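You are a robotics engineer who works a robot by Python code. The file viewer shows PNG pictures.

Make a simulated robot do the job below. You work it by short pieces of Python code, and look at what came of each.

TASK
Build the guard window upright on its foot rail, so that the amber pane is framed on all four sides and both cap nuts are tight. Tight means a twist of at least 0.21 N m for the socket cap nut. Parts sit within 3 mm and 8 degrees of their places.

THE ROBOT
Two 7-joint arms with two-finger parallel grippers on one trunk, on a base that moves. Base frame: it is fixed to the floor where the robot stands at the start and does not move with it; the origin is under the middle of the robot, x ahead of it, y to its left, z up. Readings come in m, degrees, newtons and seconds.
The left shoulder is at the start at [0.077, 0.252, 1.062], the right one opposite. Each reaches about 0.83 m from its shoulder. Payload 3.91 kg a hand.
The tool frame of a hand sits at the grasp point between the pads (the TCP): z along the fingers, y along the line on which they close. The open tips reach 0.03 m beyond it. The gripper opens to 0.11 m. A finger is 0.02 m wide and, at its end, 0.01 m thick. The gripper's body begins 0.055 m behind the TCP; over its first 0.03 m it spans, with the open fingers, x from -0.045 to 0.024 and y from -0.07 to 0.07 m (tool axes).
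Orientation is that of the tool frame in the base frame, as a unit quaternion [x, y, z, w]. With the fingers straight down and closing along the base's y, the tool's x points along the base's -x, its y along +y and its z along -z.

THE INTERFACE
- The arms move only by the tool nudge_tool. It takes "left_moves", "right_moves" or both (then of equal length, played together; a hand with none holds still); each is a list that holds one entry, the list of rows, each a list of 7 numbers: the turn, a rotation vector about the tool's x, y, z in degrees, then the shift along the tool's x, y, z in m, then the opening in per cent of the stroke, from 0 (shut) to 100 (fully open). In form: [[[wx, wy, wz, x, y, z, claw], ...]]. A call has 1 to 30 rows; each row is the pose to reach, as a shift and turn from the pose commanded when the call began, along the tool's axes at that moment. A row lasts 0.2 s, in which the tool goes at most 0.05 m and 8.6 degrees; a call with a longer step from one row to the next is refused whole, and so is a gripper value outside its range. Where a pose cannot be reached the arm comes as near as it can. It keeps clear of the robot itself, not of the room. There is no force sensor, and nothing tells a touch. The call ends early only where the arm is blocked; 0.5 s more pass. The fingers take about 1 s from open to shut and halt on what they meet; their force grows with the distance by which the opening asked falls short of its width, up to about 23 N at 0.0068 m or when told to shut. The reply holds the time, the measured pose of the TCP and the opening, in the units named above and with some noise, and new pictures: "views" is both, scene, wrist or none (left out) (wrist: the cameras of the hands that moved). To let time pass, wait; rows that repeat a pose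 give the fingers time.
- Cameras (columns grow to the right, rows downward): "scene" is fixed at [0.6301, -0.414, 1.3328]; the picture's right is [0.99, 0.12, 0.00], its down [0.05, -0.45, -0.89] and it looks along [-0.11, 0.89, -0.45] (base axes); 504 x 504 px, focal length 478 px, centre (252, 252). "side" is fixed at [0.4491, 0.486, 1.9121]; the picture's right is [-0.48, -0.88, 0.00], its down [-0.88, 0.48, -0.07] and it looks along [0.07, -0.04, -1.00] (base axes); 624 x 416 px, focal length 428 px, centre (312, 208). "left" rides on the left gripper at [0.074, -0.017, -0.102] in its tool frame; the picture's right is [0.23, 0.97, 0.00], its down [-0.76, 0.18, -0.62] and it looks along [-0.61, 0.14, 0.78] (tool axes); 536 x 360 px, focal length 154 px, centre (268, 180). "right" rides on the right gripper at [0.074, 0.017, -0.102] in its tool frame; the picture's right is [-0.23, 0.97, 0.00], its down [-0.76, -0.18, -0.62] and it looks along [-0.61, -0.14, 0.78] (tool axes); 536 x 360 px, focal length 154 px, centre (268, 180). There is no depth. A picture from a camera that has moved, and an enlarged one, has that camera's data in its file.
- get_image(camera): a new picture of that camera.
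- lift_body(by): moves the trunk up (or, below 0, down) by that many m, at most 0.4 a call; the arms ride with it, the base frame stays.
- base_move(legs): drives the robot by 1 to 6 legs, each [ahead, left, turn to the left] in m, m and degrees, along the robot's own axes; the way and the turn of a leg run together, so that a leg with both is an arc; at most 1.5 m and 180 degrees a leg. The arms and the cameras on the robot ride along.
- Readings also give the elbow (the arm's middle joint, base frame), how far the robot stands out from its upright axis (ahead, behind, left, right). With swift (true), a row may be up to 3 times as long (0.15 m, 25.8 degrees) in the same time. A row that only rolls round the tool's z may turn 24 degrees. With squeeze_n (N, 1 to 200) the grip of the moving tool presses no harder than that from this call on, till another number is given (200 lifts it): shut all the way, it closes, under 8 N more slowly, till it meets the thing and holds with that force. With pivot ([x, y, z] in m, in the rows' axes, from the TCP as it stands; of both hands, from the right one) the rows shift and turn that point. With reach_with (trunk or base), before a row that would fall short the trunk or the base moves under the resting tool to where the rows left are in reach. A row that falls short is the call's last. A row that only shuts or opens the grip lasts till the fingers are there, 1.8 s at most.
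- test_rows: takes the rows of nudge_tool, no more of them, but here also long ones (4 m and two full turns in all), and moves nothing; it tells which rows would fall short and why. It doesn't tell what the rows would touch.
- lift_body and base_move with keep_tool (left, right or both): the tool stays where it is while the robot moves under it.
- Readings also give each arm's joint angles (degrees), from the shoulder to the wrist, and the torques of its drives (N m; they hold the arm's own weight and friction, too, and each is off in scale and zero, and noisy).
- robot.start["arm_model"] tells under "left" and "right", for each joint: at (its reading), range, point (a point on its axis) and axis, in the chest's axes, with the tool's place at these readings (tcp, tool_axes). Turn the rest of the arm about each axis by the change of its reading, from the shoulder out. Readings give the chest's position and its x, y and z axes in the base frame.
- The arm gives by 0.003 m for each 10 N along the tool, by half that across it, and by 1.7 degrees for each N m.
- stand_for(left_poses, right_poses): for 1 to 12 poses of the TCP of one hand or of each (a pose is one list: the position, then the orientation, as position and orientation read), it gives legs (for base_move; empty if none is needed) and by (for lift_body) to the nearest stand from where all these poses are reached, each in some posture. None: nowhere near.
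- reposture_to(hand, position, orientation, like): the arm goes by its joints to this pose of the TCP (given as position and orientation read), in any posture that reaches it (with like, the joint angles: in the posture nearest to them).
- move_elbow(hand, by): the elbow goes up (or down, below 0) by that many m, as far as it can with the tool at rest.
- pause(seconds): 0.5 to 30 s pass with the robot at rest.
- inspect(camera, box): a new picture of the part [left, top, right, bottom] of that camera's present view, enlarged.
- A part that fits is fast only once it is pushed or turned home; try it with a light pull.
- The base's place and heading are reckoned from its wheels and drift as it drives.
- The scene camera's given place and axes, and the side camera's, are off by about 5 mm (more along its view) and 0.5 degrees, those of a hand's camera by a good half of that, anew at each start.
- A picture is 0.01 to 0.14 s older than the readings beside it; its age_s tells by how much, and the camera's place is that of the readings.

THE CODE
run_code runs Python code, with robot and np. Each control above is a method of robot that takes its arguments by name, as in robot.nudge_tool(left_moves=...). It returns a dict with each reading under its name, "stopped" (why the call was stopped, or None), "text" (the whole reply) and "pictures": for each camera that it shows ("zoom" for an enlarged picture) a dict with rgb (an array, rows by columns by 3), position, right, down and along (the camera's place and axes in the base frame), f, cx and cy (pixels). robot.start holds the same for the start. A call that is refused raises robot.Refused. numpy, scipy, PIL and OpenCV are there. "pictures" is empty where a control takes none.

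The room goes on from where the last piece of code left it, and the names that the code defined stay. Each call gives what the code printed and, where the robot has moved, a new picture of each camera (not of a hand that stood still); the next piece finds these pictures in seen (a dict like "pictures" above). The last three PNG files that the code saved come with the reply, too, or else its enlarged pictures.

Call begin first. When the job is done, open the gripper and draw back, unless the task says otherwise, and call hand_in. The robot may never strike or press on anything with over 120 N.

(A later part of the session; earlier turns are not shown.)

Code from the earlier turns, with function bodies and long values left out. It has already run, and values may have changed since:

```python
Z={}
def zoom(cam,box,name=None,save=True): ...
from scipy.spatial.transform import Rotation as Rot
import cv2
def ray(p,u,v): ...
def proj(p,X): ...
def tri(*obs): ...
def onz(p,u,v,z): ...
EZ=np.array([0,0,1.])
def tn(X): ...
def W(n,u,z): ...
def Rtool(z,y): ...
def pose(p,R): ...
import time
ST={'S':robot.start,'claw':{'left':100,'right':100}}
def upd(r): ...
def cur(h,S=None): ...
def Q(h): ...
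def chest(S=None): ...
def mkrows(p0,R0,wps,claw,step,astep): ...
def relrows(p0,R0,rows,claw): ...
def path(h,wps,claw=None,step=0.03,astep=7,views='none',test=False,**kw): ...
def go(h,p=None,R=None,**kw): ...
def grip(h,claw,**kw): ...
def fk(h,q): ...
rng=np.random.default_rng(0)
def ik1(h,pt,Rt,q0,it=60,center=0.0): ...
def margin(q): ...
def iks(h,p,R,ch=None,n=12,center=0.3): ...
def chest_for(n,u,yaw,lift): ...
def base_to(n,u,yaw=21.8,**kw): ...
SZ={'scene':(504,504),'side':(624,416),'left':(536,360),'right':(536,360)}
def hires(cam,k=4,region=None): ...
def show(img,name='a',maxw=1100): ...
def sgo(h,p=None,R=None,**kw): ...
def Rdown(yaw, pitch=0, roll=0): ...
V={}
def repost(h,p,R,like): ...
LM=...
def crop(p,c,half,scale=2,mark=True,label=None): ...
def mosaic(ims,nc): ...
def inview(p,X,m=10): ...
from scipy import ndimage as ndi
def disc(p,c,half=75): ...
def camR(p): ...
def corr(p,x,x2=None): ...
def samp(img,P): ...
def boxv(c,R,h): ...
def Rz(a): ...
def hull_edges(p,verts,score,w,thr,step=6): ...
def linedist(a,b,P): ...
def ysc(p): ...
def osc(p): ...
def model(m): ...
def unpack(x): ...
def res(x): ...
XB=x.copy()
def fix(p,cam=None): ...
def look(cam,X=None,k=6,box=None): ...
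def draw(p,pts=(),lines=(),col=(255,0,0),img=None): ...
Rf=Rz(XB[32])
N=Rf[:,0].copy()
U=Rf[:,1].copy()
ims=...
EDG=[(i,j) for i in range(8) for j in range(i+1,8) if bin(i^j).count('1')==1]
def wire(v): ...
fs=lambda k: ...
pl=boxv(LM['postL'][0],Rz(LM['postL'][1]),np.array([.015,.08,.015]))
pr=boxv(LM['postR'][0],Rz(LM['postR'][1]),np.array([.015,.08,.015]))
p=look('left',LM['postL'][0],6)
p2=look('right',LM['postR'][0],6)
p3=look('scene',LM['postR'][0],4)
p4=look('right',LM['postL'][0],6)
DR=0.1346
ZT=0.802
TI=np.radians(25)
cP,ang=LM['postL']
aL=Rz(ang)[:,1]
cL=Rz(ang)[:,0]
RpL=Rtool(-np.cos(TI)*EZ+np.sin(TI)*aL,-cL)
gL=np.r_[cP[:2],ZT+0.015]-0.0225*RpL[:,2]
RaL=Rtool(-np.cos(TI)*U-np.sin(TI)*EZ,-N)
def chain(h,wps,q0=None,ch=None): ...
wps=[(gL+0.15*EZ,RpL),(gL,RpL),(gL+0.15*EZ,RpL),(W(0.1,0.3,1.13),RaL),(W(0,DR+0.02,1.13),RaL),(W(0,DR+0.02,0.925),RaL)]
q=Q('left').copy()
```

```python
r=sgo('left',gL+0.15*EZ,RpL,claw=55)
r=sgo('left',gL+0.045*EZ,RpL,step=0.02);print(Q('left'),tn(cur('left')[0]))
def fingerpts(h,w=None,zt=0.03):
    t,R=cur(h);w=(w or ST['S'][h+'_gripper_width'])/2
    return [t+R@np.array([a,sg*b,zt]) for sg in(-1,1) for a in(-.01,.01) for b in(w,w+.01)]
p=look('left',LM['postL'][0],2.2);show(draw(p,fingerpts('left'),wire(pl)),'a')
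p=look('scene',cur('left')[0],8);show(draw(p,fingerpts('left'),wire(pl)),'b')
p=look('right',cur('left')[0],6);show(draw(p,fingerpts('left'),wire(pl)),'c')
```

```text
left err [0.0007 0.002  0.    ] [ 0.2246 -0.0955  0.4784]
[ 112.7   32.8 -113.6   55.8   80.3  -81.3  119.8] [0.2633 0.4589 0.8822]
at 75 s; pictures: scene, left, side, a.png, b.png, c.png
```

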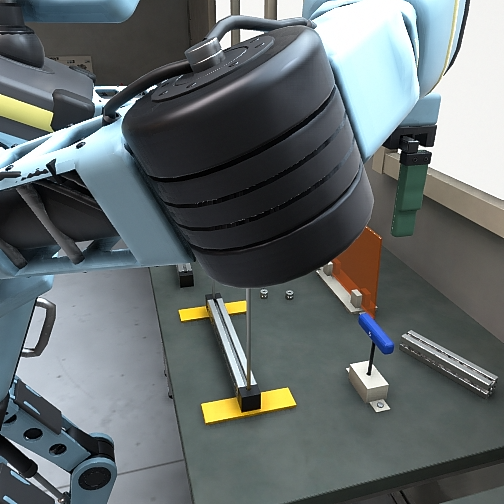

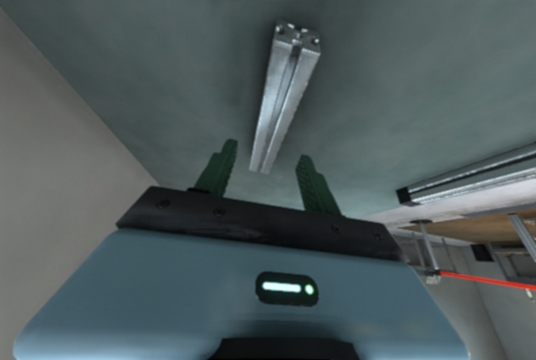

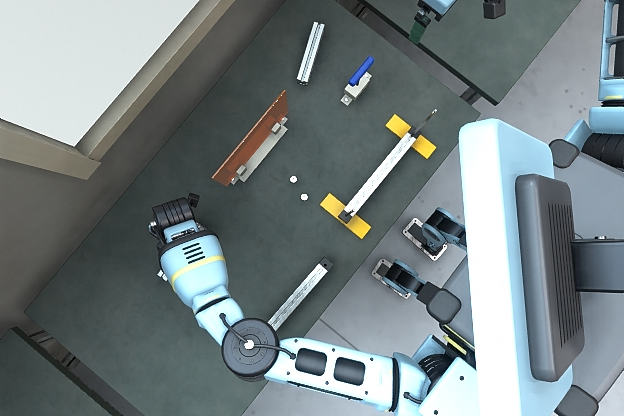

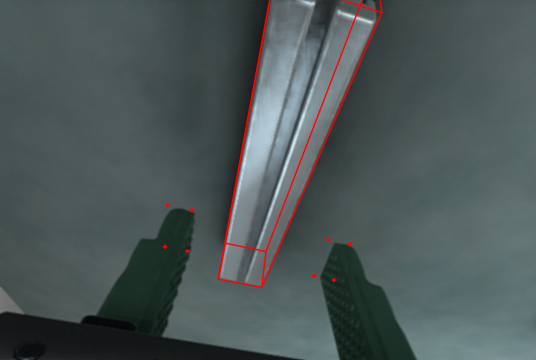

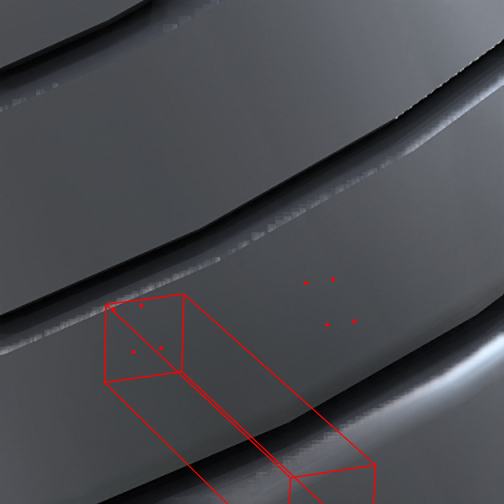

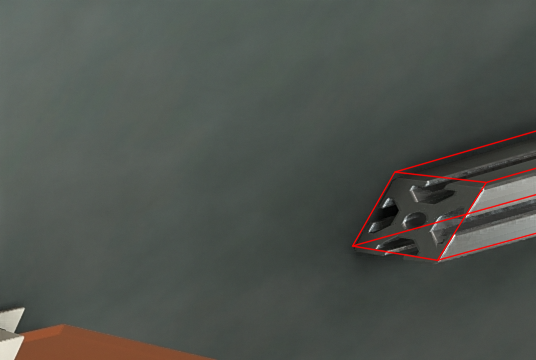

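```python
from scipy.spatial import cKDTree
def seg(a,b,n): return np.linspace(a,b,n)
def spheres(h,q,ch=None,w=0.11):
    pc,Rc=ch or chest();t,R,P,A=fk(h,q);t=Rc@t+pc;R=Rc@R;P=P@Rc.T+pc
    C=[seg(P[1],P[3],6),seg(P[3],P[5],6),[t-0.14*R[:,2]]];r=[0.08]*6+[0.08,0.07,0.06,0.07,0.075,0.08]+[0.05]
    loc=[(-0.01,y,z) for y in(-.045,0,.045) for z in(-.085,-.11)];r+=[0.04]*6
    loc+=[(0.08,0.017 if h=='right' else -0.017,-0.112)];r+=[0.03]
    loc+=[(0,s*(w/2+0.008),z) for s in(-1,1) for z in(-.04,-.02,0,.02)];r+=[0.014]*8
    C.append(np.array(loc)@R.T+t)
    return np.vstack(C),np.array(r)
def grid(c,R,h,s=0.012):
    g=np.stack(np.meshgrid(*[np.linspace(-a,a,max(2,int(2*a/s)+1)) for a in h]),-1).reshape(-1,3);return g@R.T+c
Rf=np.stack([N,U,EZ],1)
OB={'rods':np.vstack([seg(W(0,s*DR,0.83),W(0,s*DR,1.037),20) for s in(-1,1)]),'rail':grid(W(0,0,0.822),Rf,[.015,.155,.015]),
'pane':grid(np.array([XB[38],XB[39],0.897]),Rz(XB[40]),[.005,.127,.087]),'key':grid(W(0.19,-0.148,0.865),Rf,[.015,.05,.062]),
'top':grid(LM['top'][0],Rz(LM['top'][1]),[.015,.16,.015]),'postR':grid(LM['postR'][0],Rz(LM['postR'][1]),[.015,.08,.015])}
def clear(h,q,ch=None,skip=(),w=0.11,other=None):
    C,r=spheres(h,q,ch,w);out={}
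    for k,P in OB.items():
        if k not in skip: out[k]=(cKDTree(P).query(C)[0]-r).min()
    T_=np.array([tn(c) for c in C]);ov=T_[:,0]>-0.12-r
    if ov.any(): out['table']=(T_[:,2]-r-ZT)[ov].min()
    out['wall']=(0.45-T_[:,0]-r).min()
    if other is not None: out['arm']=(np.linalg.norm(C[:,None]-other[0][None],axis=2)-r[:,None]-other[1][None]).min()
    k=min(out,key=out.get);return out[k],k
def los(h,q,a,b,ch=None):
    C,r=spheres(h,q,ch);d=b-a;t=np.clip((C-a)@d/(d@d),0,1);return (np.linalg.norm(a+t[:,None]*d-C,axis=1)-r).min()
SC=np.array(robot.start['pictures']['scene']['position']);SD=np.array(robot.start['pictures']['side']['position'])
HC={}
for h,k in(('left','l1'),('right','r1')):
    p=fix(V[k]);t,R=V[k]['tcp'];HC[h]=(R.T@(p['position']-t),R.T@camR(p));print(h,HC[h][0])
def handcam(h,t,R):
    Rc=R@HC[h][1];return dict(position=t+R@HC[h][0],right=Rc[:,0],down=Rc[:,1],along=Rc[:,2],f=153.9,cx=268,cy=180)
def viewer(h,tgt,campos_fn,other,n=600,sight=(),q0=None,skip=()):
    out=[];pc,Rc=chest();q0=Q(h) if q0 is None else q0
    for i in range(n):
        cp=campos_fn();d=tgt-cp;d/=np.linalg.norm(d)
        px=np.array([rng.uniform(-130,130)/154,rng.uniform(-130,-75)/154,1]);px/=np.linalg.norm(px);dt=HC[h][1]@px
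        R=Rot.from_rotvec(d*rng.uniform(-np.pi,np.pi)).as_matrix()@Rot.align_vectors([d],[dt])[0].as_matrix()
        t=cp-R@HC[h][0]
        q,e=ik1(h,Rc.T@(t-pc),Rc.T@R,q0,it=30,center=0.3)
        if e>1e-3 or margin(q)<10: continue
        c,k=clear(h,q,other=other,skip=skip);l=min([los(h,q,a,b) for a,b in sight]+[1])
        C,r=spheres(h,q);body=min((tn(cc)[0]-rr+0.20) if abs(tn(cc)[1]-tn(pc)[1])<0.2+rr else 1 for cc,rr in zip(C[5:],r[5:]))
        out.append((min(c,l+0.02,body+0.01),c,k,l,q,t,R))
    return sorted(out,key=lambda o:-o[0])
qa=np.array([108,68,-73,133,132,-43,141.]);oth=spheres('left',qa,w=0.03)
oth=(np.vstack([oth[0],seg(W(0,DR,1.04),W(0,DR,1.2),8)]),np.r_[oth[1],[0.02]*8])
t0=time.time()
res_=viewer('right',W(0,DR,1.05),lambda:W(rng.uniform(0.12,0.2),DR+rng.uniform(-0.12,0.0),rng.uniform(0.98,1.08)),oth,sight=[(SC,W(0,DR,z)) for z in(0.85,1.04,1.2)])
print(time.time()-t0,len(res_))
for o in res_[:8]: print(np.round(o[:2],3),o[2],round(o[3],3),np.round(o[4]),np.round(tn(o[5]),2),'z',np.round(Rf.T@o[6][:,2],2),'x',np.round(Rf.T@o[6][:,0],2))
```

```text
left [ 0.0731 -0.0162 -0.1022]
right [ 0.0679  0.0138 -0.096 ]
14.867539167404175 141
[-0.008  0.005] pane -0.028 [ 104.   12. -101.   61.   -3.  104.  -42.] [0.07 0.04 1.04] z [-0.91  0.42  0.04] x [0.39 0.8  0.45]
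[-0.009 -0.007] pane -0.029 [ 103.   10. -101.   61.    5.  100.    8.] [0.07 0.07 1.05] z [-0.86  0.47  0.19] x [ 0.38  0.84 -0.38]
[-0.009  0.015] pane -0.029 [ 103.   10. -101.   70.   -2.  102.  -46.] [0.01 0.06 1.04] z [-0.95  0.29  0.11] x [0.3  0.81 0.51]
[-0.01   0.007] pane -0.03 [104.   8. -99.  64. -23.  89. -70.] [0.06 0.09 0.98] z [-0.83  0.45 -0.33] x [0.02 0.61 0.79]
[-0.01   0.025] pane -0.03 [ 105.   16. -100.   70.   -8.   95.  -58.] [0.05 0.04 1.03] z [-0.88  0.47 -0.05] x [0.31 0.66 0.69]
[-0.011 -0.006] pane -0.031 [100.   5. -92.  58. -26.  80. -88.] [0.09 0.14 0.98] z [-0.7   0.65 -0.3 ] x [-0.11  0.32  0.94]
[-0.011  0.024] key -0.031 [ 106.   18. -105.   69.    3.   95.   10.] [0.07 0.03 1.04] z [-0.84  0.54  0.09] x [ 0.44  0.77 -0.47]
[-0.011  0.032] key -0.031 [ 107.   18. -106.   66.   -3.  102.   -4.] [0.07 0.   1.03] z [-0.9   0.44 -0.01] x [ 0.43  0.87 -0.25]
at 75 s; pictures: none, as the robot has not moved
```

```python
def rep(res_,k=6):
    for o in res_[:k]: print(np.round(o[:2],3),o[2],round(o[3],3),np.round(o[4]),np.round(tn(o[5]),2),'z',np.round(Rf.T@o[6][:,2],2),'x',np.round(Rf.T@o[6][:,0],2),'cam',np.round(tn(o[5]+o[6]@HC['right'][0]),2))
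resA=viewer('right',W(0,DR,1.05),lambda:W(rng.uniform(0.12,0.2),DR+rng.uniform(-0.16,0.0),rng.uniform(0.98,1.1)),oth,sight=[(SC,W(0,DR,z)) for z in(1.0,1.1,1.2)],q0=np.array([60,10,-50,80,-30,80,-30.]));rep(resA)
resB=viewer('right',W(0,DR,1.05),lambda:W(-rng.uniform(0.10,0.16),DR+rng.uniform(-0.12,0.0),rng.uniform(0.95,1.1)),oth,sight=[(SC,W(0,DR,z)) for z in(0.85,1.0,1.1,1.2)],q0=np.array([20,20,0,120,-30,60,-30.]));rep(resB)
```

```text
[0.047 0.047] key 0.03 [ 80.  22. -57.  83. -51.  82. -79.] [0.09 0.04 1.01] z [-0.58  0.77 -0.26] x [-0.21  0.16  0.96] cam [ 0.14 -0.01  1.1 ]
[0.046 0.046] key 0.031 [ 82.  31. -65.  93. -14.  59.  48.] [0.09 0.04 1.1 ] z [-0.42  0.88  0.25] x [ 0.53  0.45 -0.71] cam [ 0.15 -0.01  1.02]
[0.046 0.054] rods 0.026 [ 82.  26. -61.  88. -35.  81. -23.] [0.06 0.03 1.05] z [-0.67  0.74 -0.07] x [0.58 0.58 0.57] cam [0.17 0.   1.09]
[0.042 0.046] key 0.022 [ 85.  31. -65.  87. -35.  83. -12.] [ 0.07 -0.    1.04] z [-0.66  0.73 -0.16] x [0.65 0.67 0.35] cam [ 0.18 -0.02  1.06]
[0.039 0.055] rods 0.019 [ 88.  36. -69. 102. -52.  68.   6.] [0.05 0.01 1.01] z [-0.47  0.77 -0.44] x [0.75 0.61 0.26] cam [ 0.16 -0.02  1.06]
[0.039 0.039] rods 0.039 [ 78.  26. -58.  91. -12.  69.  24.] [0.07 0.03 1.13] z [-0.54  0.74  0.4 ] x [ 0.7   0.66 -0.28] cam [0.16 0.01 1.06]
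[-0.021  0.031] rods -0.008 [ 28.  28. -51. 132.  -2.  18.  48.] [-0.06  0.05  1.07] z [0.24 0.77 0.6 ] x [-0.14  0.63 -0.76] cam [-0.1   0.02  0.96]
[-0.028  0.035] table 0.004 [ 27.  27. -53. 129. -10.  31.  40.] [-0.1   0.05  1.07] z [0.07 0.72 0.7 ] x [ 0.09  0.69 -0.72] cam [-0.11  0.03  0.95]
[-0.036  0.045] table -0.006 [ 26.  28. -52. 134.  -2.  22.  46.] [-0.08  0.05  1.08] z [0.2  0.72 0.66] x [-0.13  0.69 -0.71] cam [-0.12  0.02  0.97]
[-0.041  0.019] table -0.024 [ 27.  22. -52. 123.  26.  39.  60.] [-0.03  0.02  1.07] z [0.37 0.44 0.82] x [-0.61  0.78 -0.15] cam [-0.11  0.03  0.99]
[-0.068 -0.006] table -0.024 [ 22.  18. -53. 118.  22.  50.  47.] [-0.04  0.02  1.04] z [0.39 0.32 0.86] x [-0.38  0.91 -0.16] cam [-0.12  0.05  0.96]
[-0.086  0.002] table -0.005 [ 19.  23. -55. 123.  25.  43.  58.] [-0.06  0.02  1.04] z [0.44 0.42 0.79] x [-0.61  0.79 -0.08] cam [-0.15  0.02  0.96]
at 75 s; pictures: none, as the robot has not moved
```

```python
def jcheck(h,qa,qb,n=12,**kw):
    pc,Rc=chest();o=[]
    for q in np.linspace(qa,qb,n): c,k=clear(h,q,**kw);o.append((round(c,3),k))
    return min(o)
def solve(h,p,R,q0,center=0.0):
    pc,Rc=chest();return ik1(h,Rc.T@(p-pc),Rc.T@R,q0,center=center)
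o=resA[2];VR=(o[5],o[6],o[4])
pv=VR[0]+0.08*EZ-0.03*U+0.02*N
q,e=solve('right',pv,VR[1],VR[2]);print(q,e,Q('right'),jcheck('right',Q('right'),q))
if jcheck('right',Q('right'),q)[0]>0.06: r=repost('right',pv,VR[1],q)
```

```text
[ 89.7697  28.4131 -57.1288  86.6164 -29.4004  84.5114 -16.0641] 8.196935289978892e-07 [ 138.9   50.1  -91.2  100.2  -70.   105.  -125.7] (np.float64(0.067), 'rods')
right [113.8  33.5 -94.   86.3  -2.8  78.3 -38. ] elbow [ 0.0026 -0.3713  1.1678] tcp [ 0.0772 -0.0016  1.1348]
at 78 s; pictures: scene, right, side
```

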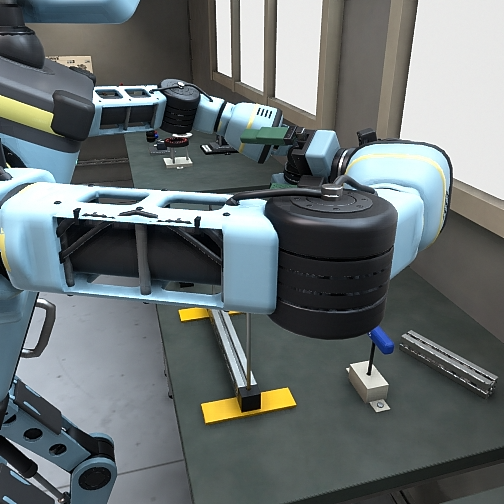

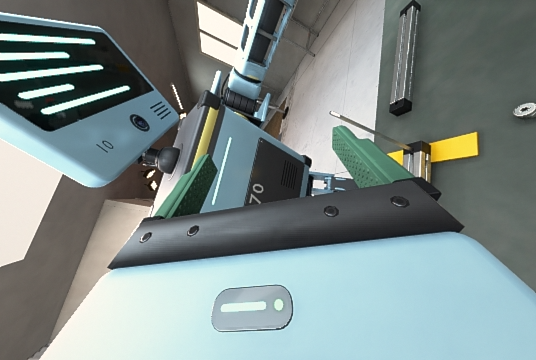

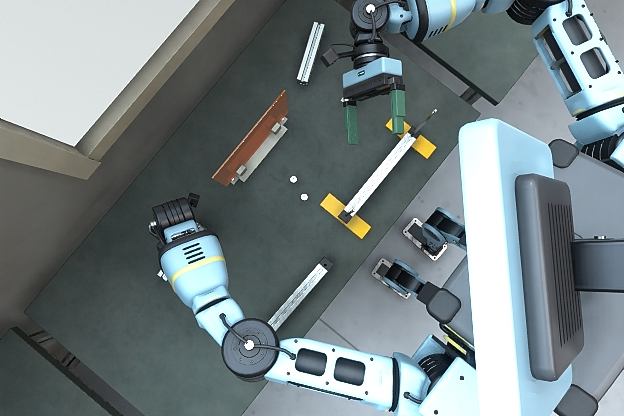

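```python
r=upd(robot.move_elbow(hand='right',by=-0.12));print(Q('right'),tn(r['right_elbow']),clear('right',Q('right')))
print(tn(cur('left')[0]))
p=look('scene',cur('left')[0],8);show(draw(p,fingerpts('left'),wire(pl)),'b')
```

```text
[ 88.3  27.1 -53.7  86.5 -31.6  85.7 -13.8] [-0.0074 -0.3448  1.0512] (np.float64(0.09588487322945682), 'rods')
[0.2633 0.4585 0.8838]
at 80 s; pictures: scene, side, b.png
```

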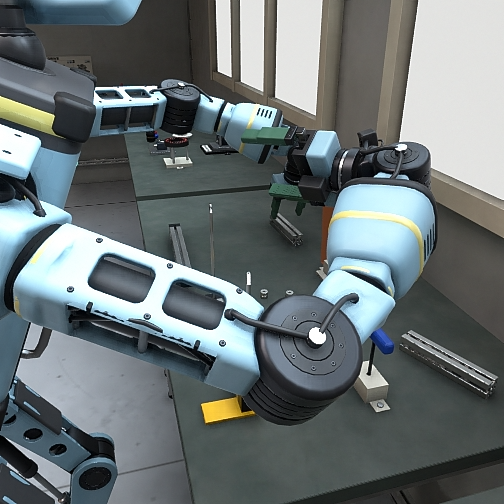

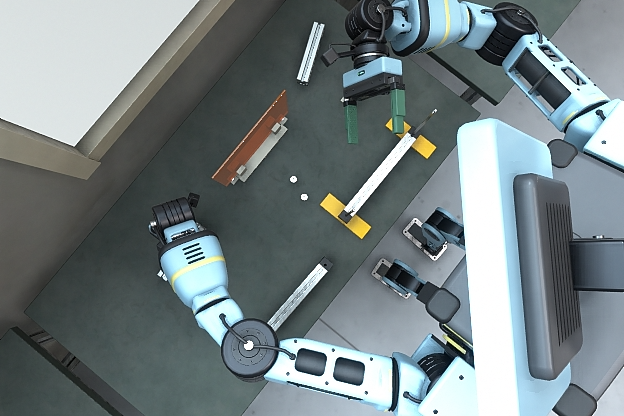

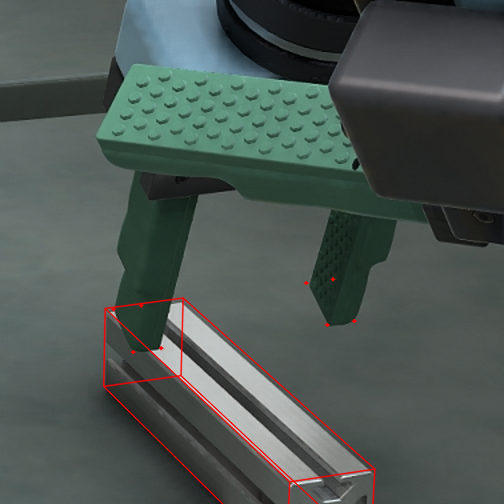

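```python
r=go('left',gL+0.004*EZ,RpL,step=0.012);print(tn(cur('left')[0]))
r=go('left',gL,RpL,step=0.012);print(tn(cur('left')[0]),r['left_joint torques'])
p=look('scene',cur('left')[0]-0.02*EZ,8);show(draw(p,fingerpts('left'),wire(pl)),'a')
print(grip('left',0));print(tn(cur('left')[0]),ST['S']['left_joint torques'])
p=look('scene',cur('left')[0]-0.02*EZ,8);show(draw(p,fingerpts('left'),wire(pl)),'b')
```

```text
[0.2623 0.4575 0.8406]
left err [-0.0017  0.0015 -0.0015] [-0.0618  0.0081  0.1046]
[0.2617 0.4609 0.8359] [22.6, -0.23, 5.69, -2.71, -0.37, -0.15, 0.03]
0.0295
[0.2617 0.4605 0.8375] [23.02, 0.14, 5.33, -2.63, -0.37, -0.31, -0.01]
at 83 s; pictures: scene, left, side, a.png, b.png
```

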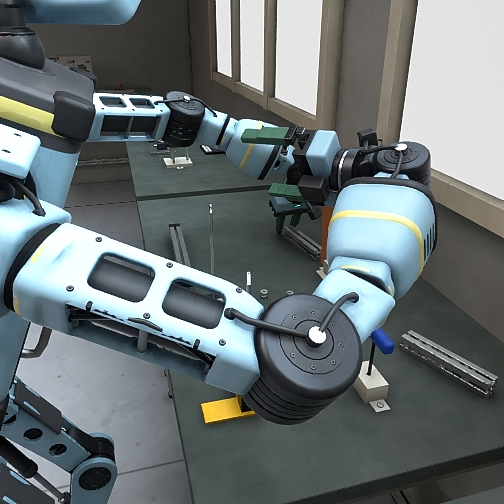

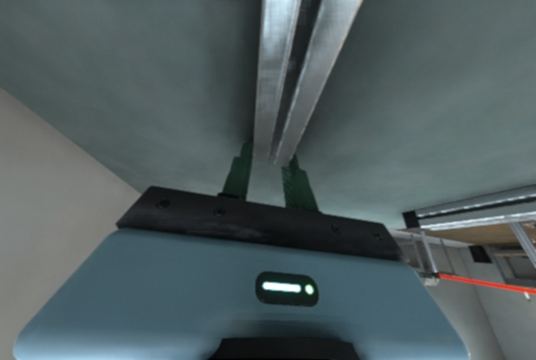

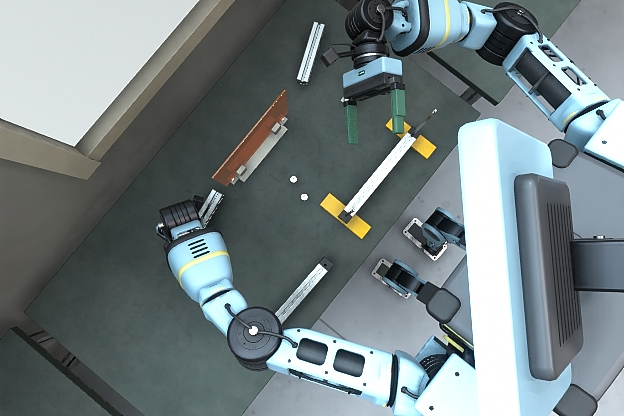

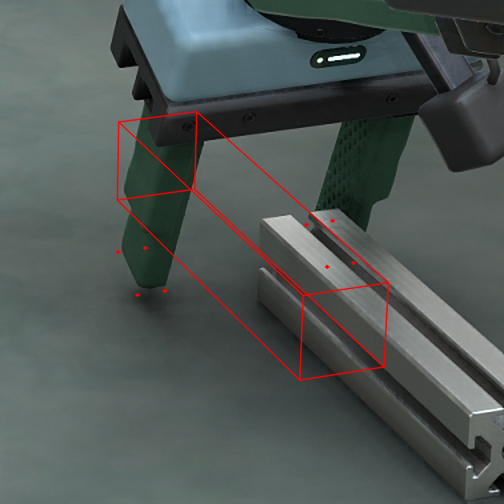

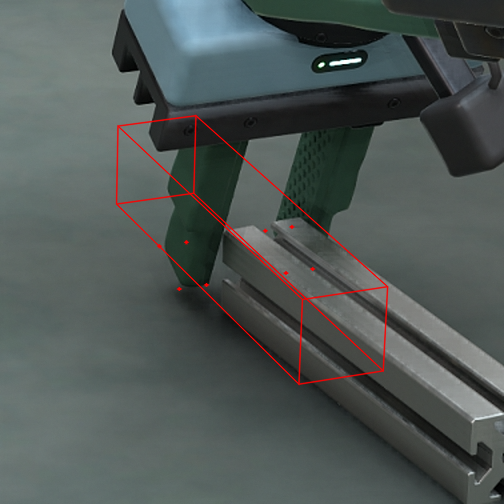

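```python
p=look('side',W(0.27,0.33,0.83),5);Z['m1']=p
Mm=model(XB[30:46])
show(draw(p,[],wire(Mm['pane'])),'a')
p2=look('scene',W(0.27,0.35,0.83),5);Z['m2']=p2;show(p2,'b')
p3=look('left',box=[134,0,402,180]);show(p3,'c')
```

```text
at 83 s; pictures: a.png, b.png, c.png
```

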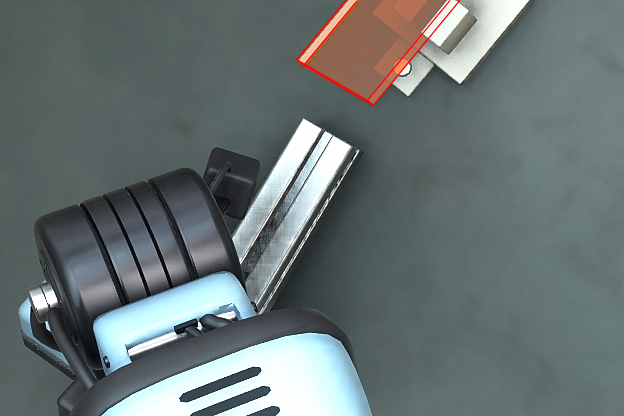

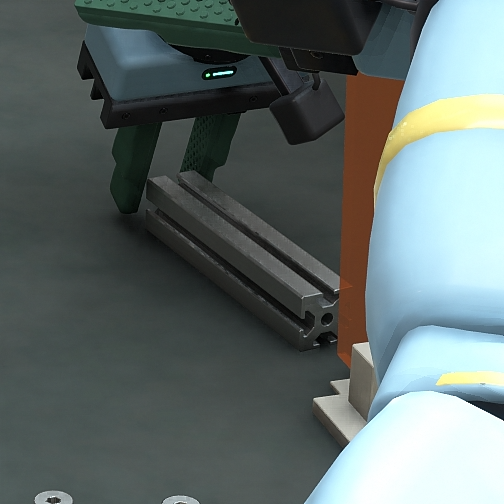

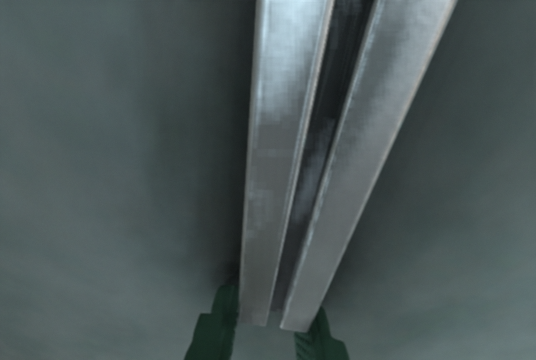

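```python
t,R=cur('left')
print(tn(onz(Z['m1'],303,119,ZT+0.03)),tn(onz(Z['m1'],352,148,ZT+0.03)))
r=sgo('left',t+0.08*aL,R,step=0.008);print(r['left_gripper_width'])
print(grip('left',55))
r=sgo('left',gL+0.03*EZ,RpL,step=0.015)
p=look('left',box=[134,0,402,180]);show(draw(p,fingerpts('left'),wire(pl)),'a')
p2=look('scene',W(0.265,0.45,0.83),6);show(draw(p2,fingerpts('left'),wire(pl)),'b')
```

```text
[0.3024 0.2984 0.832 ] [0.2737 0.2938 0.832 ]
0.0295
0.0607
at 88 s; pictures: scene, left, side, a.png, b.png
```

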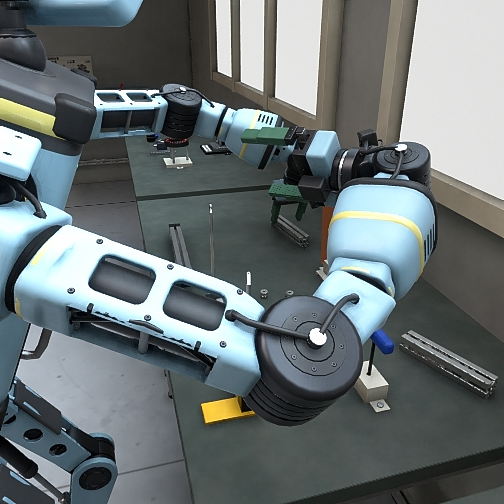

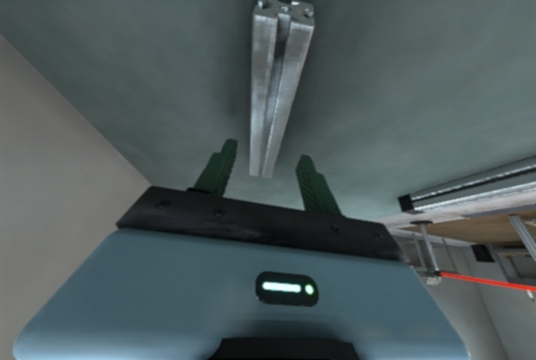

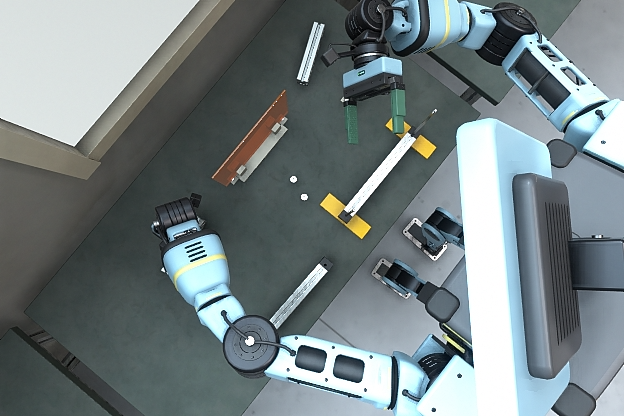

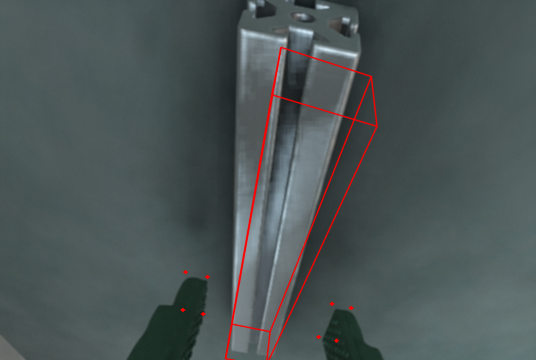

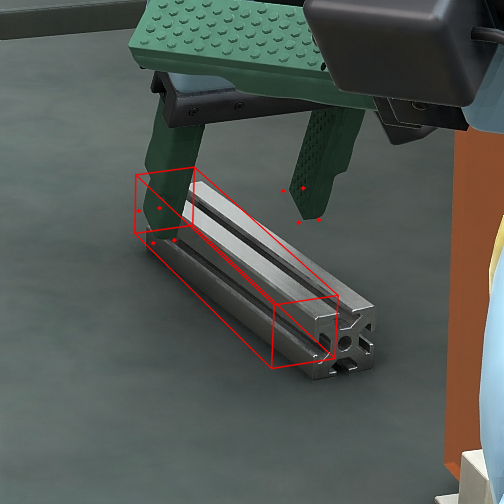

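```python
zt=ZT+0.03
e1=(onz(p,240,29,zt)+onz(p,362,55,zt))/2;e2=(onz(p,232,352,zt)+onz(p,292,357,zt))/2
print(tn(e1),tn(e2),np.linalg.norm(e2-e1),tn((onz(p2,313,319,zt)+onz(p2,376,307,zt))/2))
a=e2-e1;ang=np.arctan2(-a[0],a[1]);print(np.degrees(ang)-22)
aL=Rz(ang)[:,1];cL=Rz(ang)[:,0];cP=e1+0.079*aL-0.015*EZ;pl=boxv(cP,Rz(ang),np.array([.015,.079,.015]))
RpL=Rtool(-np.cos(TI)*EZ+np.sin(TI)*aL,-cL);gL=cP-0.0225*RpL[:,2];print(tn(gL))
r=sgo('left',gL+0.02*EZ,RpL,step=0.012)
r=go('left',gL,RpL,step=0.008);print(tn(cur('left')[0]))
p=look('left',box=[134,0,402,180]);show(draw(p,fingerpts('left'),wire(pl)),'a')
p2=look('scene',W(0.265,0.45,0.83),6);show(draw(p2,fingerpts('left'),wire(pl)),'b')
```

```text
[0.2795 0.3781 0.832 ] [0.2479 0.5319 0.832 ] 0.15701833518310232 [0.2799 0.3729 0.832 ]
11.613029241846732
[0.2655 0.4462 0.8374]
left err [0.0025 0.0011 0.0006] [-0.0134  0.0225  0.0615]
[0.2682 0.4463 0.838 ]
at 90 s; pictures: scene, left, side, a.png, b.png
```

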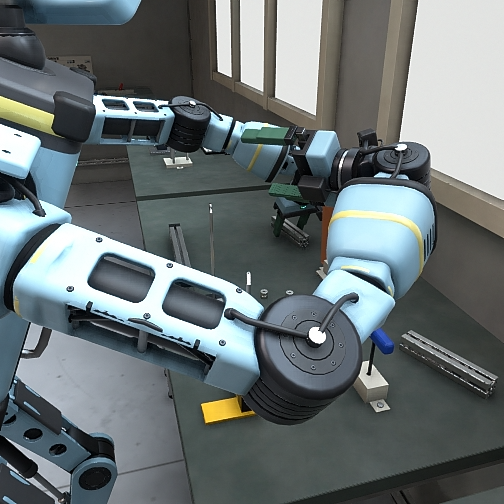

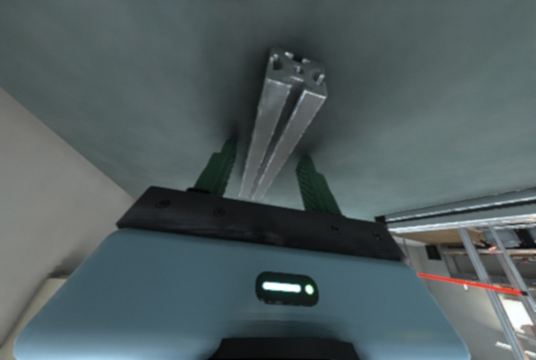

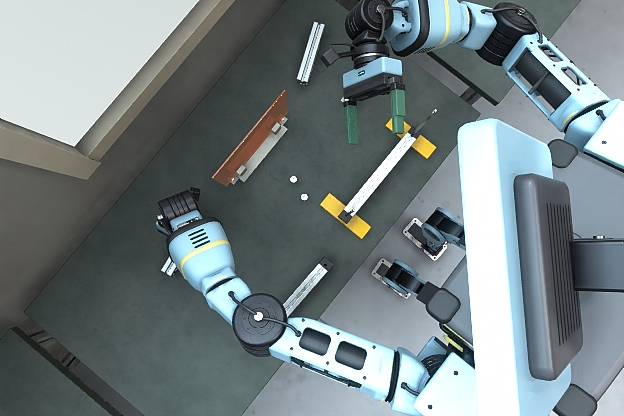

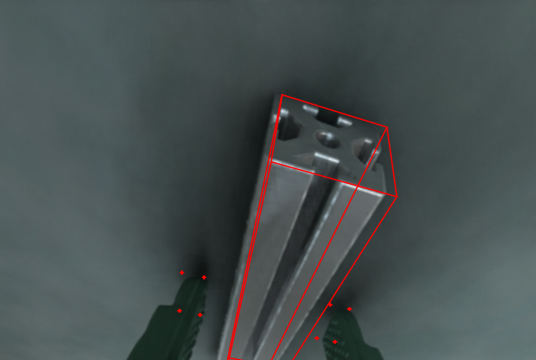

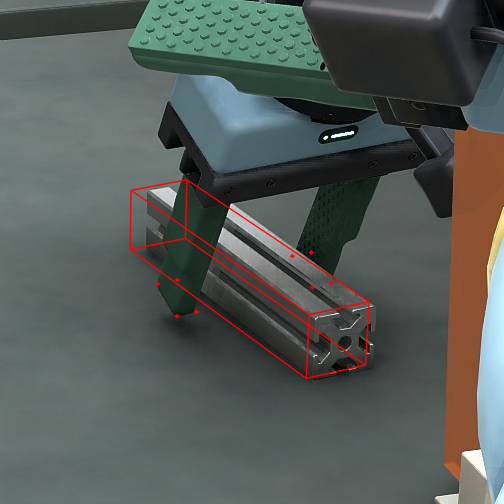

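```python
print(grip('left',0));r=upd(robot.pause(seconds=0.5));print(tn(cur('left')[0]))
r=sgo('left',gL+0.03*EZ,RpL,step=0.01);print(r['left_gripper_width'])
wps=[(gL+0.17*EZ+0.02*U,RpL),(W(0.08,0.33,1.14),RaL)]
print(path('left',wps,test=True));chain('left',wps)
r=path('left',wps,step=0.025,astep=5);print(r['text'])
```

```text
0.03
[0.2683 0.4464 0.838 ]
left err [-0.0027 -0.0023 -0.0023] [0.0084 0.0108 0.1601]
0.03
every row is in reach
[ 123.   34. -110.   54.   83.  -96.  119.] minmargin 19 err 0.0000 elb [-0.02  0.45  1.21] wr [0.28 0.39 1.18]
[111.  77. -78. 103. 151. -72. 110.] minmargin 13 err 0.0000 elb [-0.21  0.6   1.17] wr [0.08 0.5  1.22]
left err [ 0.001  -0.      0.0028] [ 0.1612  0.1185 -0.0039]
t: 97.9
left_position: [0.4601, 0.6002, 1.1428]
left_orientation: [0.7, -0.472, 0.444, 0.3]
left_gripper_width: 0.03
left_joint angles: [114.4, 76.5, -82.1, 102.4, 152.0, -71.8, 109.3]
left_joint torques: [12.31, -0.93, 8.8, -0.61, 1.26, 0.29, -0.05]
left_elbow: [0.0952, 0.7476, 1.1761]
right_position: [0.5809, 0.2914, 1.1346]
right_orientation: [-0.473, -0.558, 0.174, 0.659]
right_gripper_width: 0.1099
right_joint angles: [87.8, 27.0, -53.8, 86.3, -31.8, 85.9, -14.1]
right_joint torques: [18.54, 0.57, 6.96, 3.61, 0.9, -0.3, -0.09]
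right_elbow: [0.628, -0.0561, 1.054]
left joints allow a turn about the tool's z of: [290.0, -70.0]
trunk travel left (down, up): [-0.429, 0.086]
robot x, y, heading: [0.1675, 0.1588, 23.1]
stands out: [0.62, 0.28, 0.634, 0.462]
chest position: [0.1988, 0.1742, 1.1775]
chest axes: [[0.8436, 0.3609, -0.3976], [-0.3933, 0.9194, 0.0], [0.3656, 0.1564, 0.9175]]
at 98 s; pictures: scene, left, side
```

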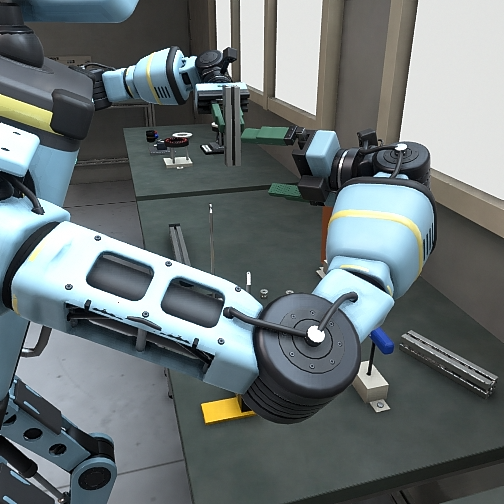

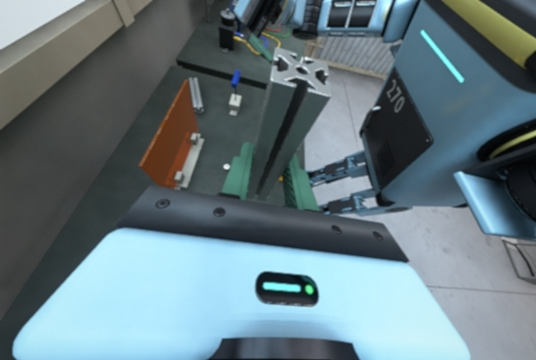

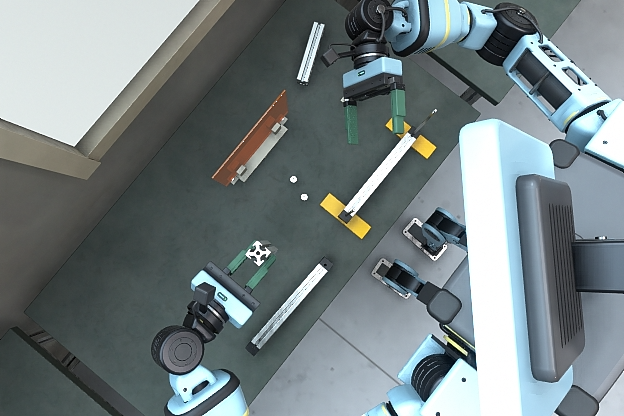

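```python
pv=VR[0]-0.02*U+0.015*N-0.01*EZ
q,e=solve('right',pv,VR[1],Q('right'));print(q,clear('right',q))
r=sgo('right',pv,VR[1],step=0.02);print(Q('right'),tn(r['right_elbow']),clear('right',Q('right')))
ZTIP=1.036
tL=W(0,DR,ZTIP+0.02+0.079)-0.0225*RaL[:,2]
r=sgo('left',tL,RaL,step=0.02);print(Q('left'))
for i in range(4):
    r=upd(robot.pause(seconds=0.5));print(tn(cur('left')[0]),tn(cur('right')[0]),r['chest position'])
pb=boxv(W(0,DR,ZTIP+0.02+0.079),Rf,np.array([.015,.015,.079]));rod=[(W(0,DR,0.837),W(0,DR,ZTIP))]
a=look('scene',W(0,DR,1.11),4);b=look('right',W(0,DR,1.08),2);c=look('side',W(0,DR,1.21),8)
show(draw(a,[],wire(pb)+rod),'a');show(draw(b,[],wire(pb)+rod),'b');show(draw(c,[],wire(pb)+rod),'c')
```

```text
[ 80.1926  26.0026 -57.087   83.6603 -36.8956  86.4065 -23.326 ] (np.float64(0.048789222148919884), 'key')
[ 79.7  26.1 -56.6  84.1 -37.5  86.2 -23.2] [-0.0273 -0.3374  1.0125] (np.float64(0.04797362746077791), 'key')
left err [-0.0025 -0.0012 -0.0019] [-0.2384 -0.3011 -0.0794]
[119.7  68.9 -85.5 132.8 137.7 -40.2 136. ]
[-0.0022  0.1548  1.1424] [0.0733 0.0066 1.0434] [0.1992, 0.1749, 1.1757]
[-0.0022  0.1548  1.1424] [0.0733 0.0066 1.0434] [0.1992, 0.1749, 1.1757]
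[-0.0022  0.1548  1.1424] [0.0733 0.0066 1.0434] [0.1992, 0.1749, 1.1757]
[-0.0022  0.1548  1.1424] [0.0733 0.0066 1.0434] [0.1992, 0.1749, 1.1757]
at 104 s; pictures: scene, right, left, side, a.png, b.png, c.png
```

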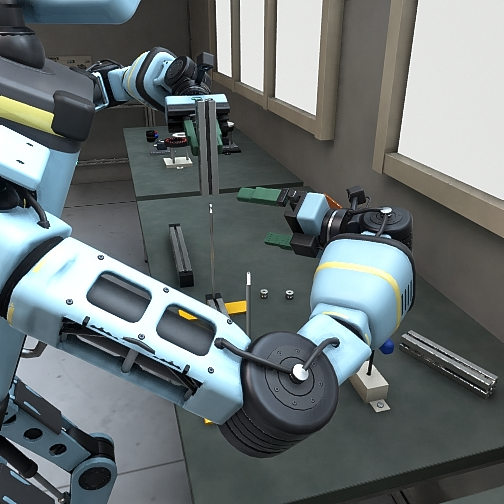

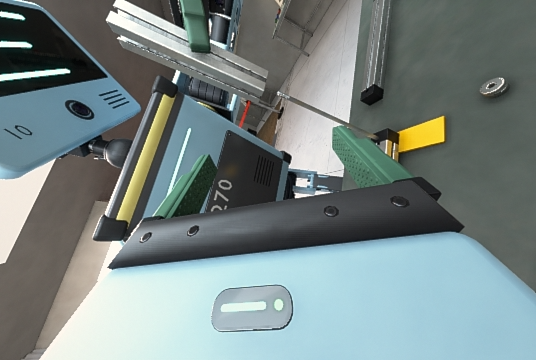

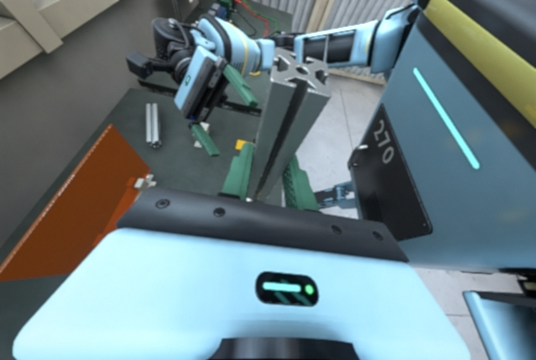

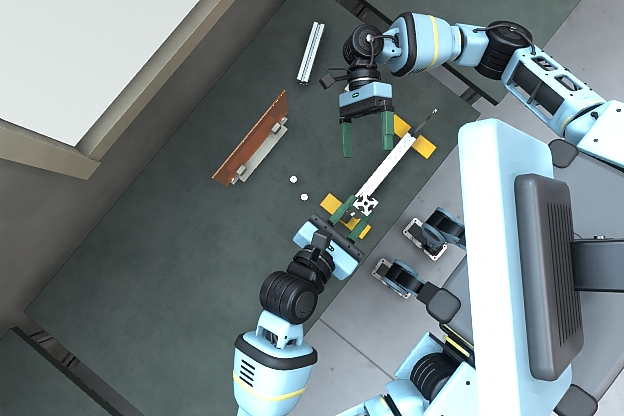

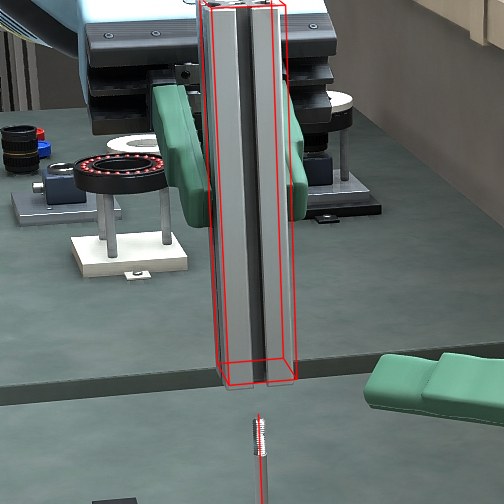

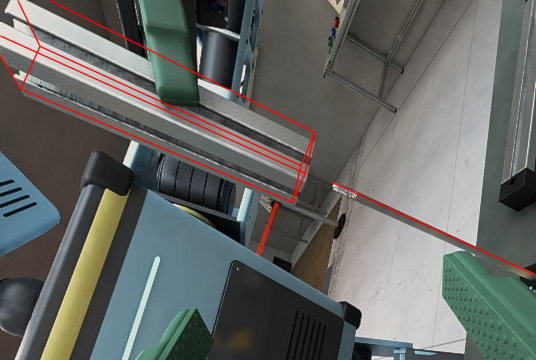

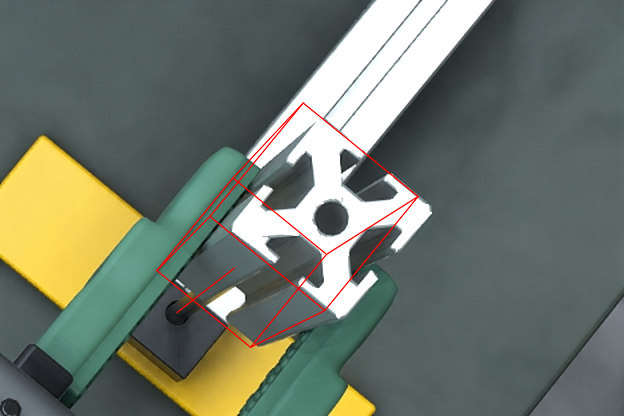

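```python
def vlook(cam,X0,z0,z1,half=0.03,k=6,avg=1):
    # sharp stitched picture covering a vertical strip
    p=fix(robot.get_image(camera=cam)['pictures'][cam],cam);d=np.array(X0)-p['position'];d[2]=0;d/=np.linalg.norm(d);s=np.cross(d,EZ)
    q=proj(p,np.array([np.r_[X0[:2],z]+a*s for z in(z0,z1) for a in(-half,half)]));w,h=SZ[cam]
    l,t=np.maximum(q.min(0),0);r_,b=np.minimum(q.max(0),[w,h]);tw,th=w/k,h/k
    nx,ny=np.ceil((r_-l)/tw),np.ceil((b-t)/th);l=np.floor((l+r_)/2-nx*tw/2);t=np.floor((t+b)/2-ny*th/2)
    return fix(hires(cam,k,(l,t,l+nx*tw,t+ny*th)))
def strip(p,X0,z0,z1,half=0.03,res=0.0002,zres=None):
    d=np.array(X0)-p['position'];d[2]=0;dist=np.linalg.norm(d);d/=dist;s=np.cross(d,EZ)
    a=np.arange(-half,half+1e-9,res);z=np.arange(z1,z0,-(zres or res))
    X=np.r_[X0[:2],0]+a[None,:,None]*s+z[:,None,None]*EZ;q=proj(p,X).astype(np.float32)-0.5
    return dict(img=cv2.remap(p['rgb'],q[...,0],q[...,1],cv2.INTER_CUBIC),a=a,z=z,s=s,d=d,dist=dist,X0=np.r_[X0[:2],0],p=p)
def ticks(st,marks=(),pts=()):
    im=st['img'].copy();a,z=st['a'],st['z']
    for m in range(-100,101,5):
        i=int(round((m/1000-a[0])/(a[1]-a[0])))
        if 0<=i<len(a): im[:6+6*(m%10==0)+8*(m==0),i]=(255,0,255);im[-6-6*(m%10==0)-8*(m==0):,i]=(255,0,255)
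    for zz in np.arange(0.7,1.4,0.01):
        j=int(round((zz-z[0])/(z[1]-z[0])))
        if 0<=j<len(z): im[j,:8]=(255,0,255);cv2.putText(im,'%d'%round(zz*1000),(9,j+4),0,0.33,(255,0,255),1)
    for aa,zz in pts:
        cv2.circle(im,(int(round((aa-a[0])/(a[1]-a[0])*16)),int(round((zz-z[0])/(z[1]-z[0])*16))),20,(255,0,0),-1,cv2.LINE_AA,4)
    return im
XR=W(0,DR,0)
ps=vlook('scene',XR,0.97,1.23);pr_=vlook('right',XR,0.97,1.23)
s1=strip(ps,XR,0.97,1.23,0.04,0.0002,0.0003);s2=strip(pr_,XR,0.97,1.23,0.04,0.0002,0.0003)
show(np.hstack([ticks(s1),ticks(s2)]));print(Rf.T@s1['s'],Rf.T@s2['s'])
```

```text
tile mismatch (-0.3999999999998636, -0.7999999999999545, -0.7000000000000455)
tile mismatch (-0.3999999999998636, -0.40000000000009095, -0.7000000000000455)
tile mismatch (-0.3999999999998636, -0.09999999999990905, -0.7000000000000455)
[ 0.9852 -0.1712  0.    ] [0.653  0.7573 0.    ]
at 104 s; pictures: a.png
```

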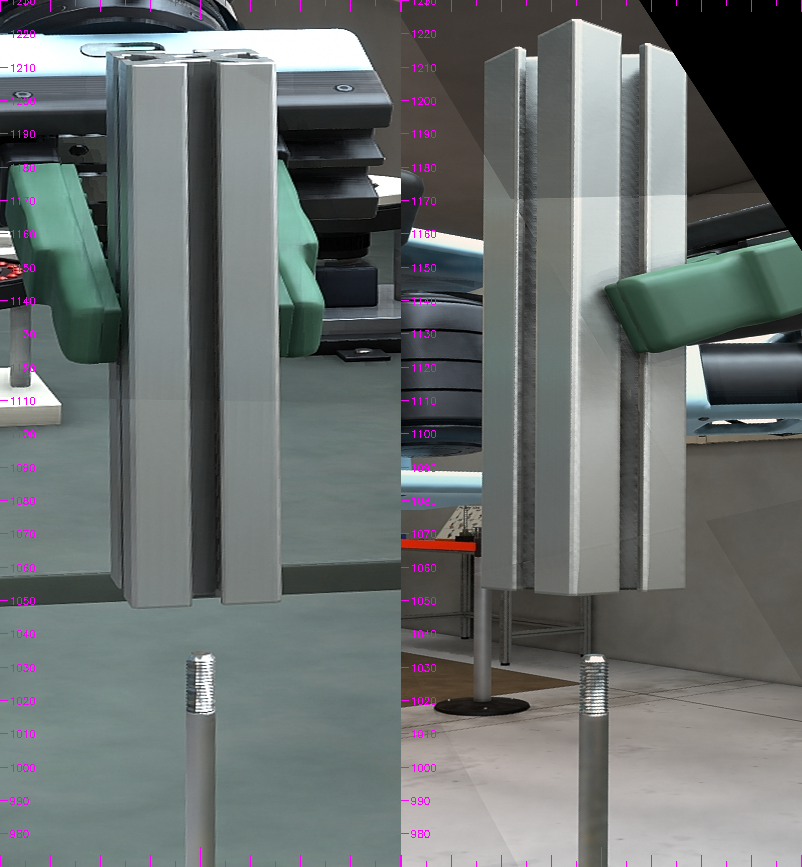

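```python
def grad(st,z0,z1):
    m=(st['z']>=z0)&(st['z']<=z1);im=ndi.gaussian_filter1d(st['img'][m].astype(float),1.0,axis=1,order=1)
    return np.median(np.sqrt((im**2).sum(2)),0)
def peak(st,g,a0,w,outer=0,frac=0.45):
    a=st['a'];idx=np.nonzero(np.abs(a-a0)<=w)[0];idx=idx[(idx>0)&(idx<len(a)-1)]
    pk=[i for i in idx if g[i]>=g[i-1] and g[i]>g[i+1]]
    if not pk: return np.nan
    mx=max(g[i] for i in pk)
    i=max(pk,key=lambda i:g[i]) if outer==0 else max([i for i in pk if g[i]>frac*mx],key=lambda i:outer*i)
    return a[i]+(a[1]-a[0])*0.5*(g[i-1]-g[i+1])/(g[i-1]-2*g[i]+g[i+1])
def tostrip(st,X):
    o=st['p']['position'];X=np.atleast_2d(X);t=((st['X0']-o)@st['d'])/((X-o)@st['d']);Y=o+(X-o)*t[:,None]
    return np.c_[(Y-st['X0'])@st['s'],Y[:,2]]
def sq_sil(st,c,z,yaw=0,h=0.0146):
    v=np.array([np.r_[c[:2],z]+Rf@Rz(yaw)@np.array([i*h,j*h,0]) for i in(-1,1) for j in(-1,1)]);a=tostrip(st,v)[:,0];return a.min(),a.max()
def rodc(st,z0,z1,a0=0,w=0.0025):
    g=grad(st,z0,z1);l,r=peak(st,g,a0-0.003,w,-1),peak(st,g,a0+0.003,w,1);return (l+r)/2,r-l,[(l,(z0+z1)/2),(r,(z0+z1)/2)]
def postc(st,z0,z1,c,w=0.002,yaw=0):
    g=grad(st,z0,z1);l0,r0=sq_sil(st,c,(z0+z1)/2,yaw);l,r=peak(st,g,l0,w,-1,0.3),peak(st,g,r0,w,1,0.3)
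    return (l+r-l0-r0)/2+tostrip(st,np.r_[c[:2],(z0+z1)/2])[0,0],(r-l)-(r0-l0),[(l,(z0+z1)/2),(r,(z0+z1)/2)]
def xy2(sa,aa,sb,ab):
    A=[];b=[]
    for st,a in((sa,aa),(sb,ab)):
        o=st['p']['position'][:2];d=st['X0'][:2]+a*st['s'][:2]-o;n=np.array([d[1],-d[0]]);A.append(n);b.append(n@o)
    return np.r_[np.linalg.solve(A,b),0]
cg=W(-0.0018,DR-0.003,0);P1=[];P2=[]
for z0 in(0.975,0.995):
    a,b=rodc(s1,z0,z0+0.015),rodc(s2,z0,z0+0.015,-0.0016);P1+=a[2];P2+=b[2];print('rod',z0,np.array([a[0],a[1],b[0],b[1]])*1000,tn(xy2(s1,a[0],s2,b[0]))*1000)
for z0 in(1.06,1.075,1.09,1.105,1.17,1.19):
    a,b=postc(s1,z0,z0+0.012,cg),postc(s2,z0,z0+0.012,cg);P1+=a[2];P2+=b[2];print('post',z0,np.array([a[0],a[1],b[0],b[1]])*1000,tn(xy2(s1,a[0],s2,b[0]))*1000)
show(np.hstack([ticks(s1,pts=P1),ticks(s2,pts=P2)]))
```

```text
rod 0.975 [-0.0283  5.9811 -1.6633  5.8778] [ -0.3554 132.7189   0.    ]
rod 0.995 [ 0.0263  5.9088 -1.5824  5.9088] [ -0.2912 132.7701   0.    ]
post 1.06 [-1.2591  0.0362 -4.4414  0.8602] [ -1.9871 130.478    0.    ]
post 1.075 [-1.3052  0.1093 -3.6865 -0.5929] [ -1.8806 131.3678   0.    ]
post 1.09 [-1.4217  0.0667 -3.6721 -0.4834] [ -1.9806 131.4701   0.    ]
post 1.105 [-1.4909  0.1247 -3.584  -0.4156] [ -2.0246 131.6215   0.    ]
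post 1.17 [-1.9378  0.1027 -3.4318 -0.7304] [ -2.3897 132.1255   0.    ]
post 1.19 [-1.9913  0.2563 -3.3716 -0.8056] [ -2.4253 132.2339   0.    ]
at 104 s; pictures: a.png
```

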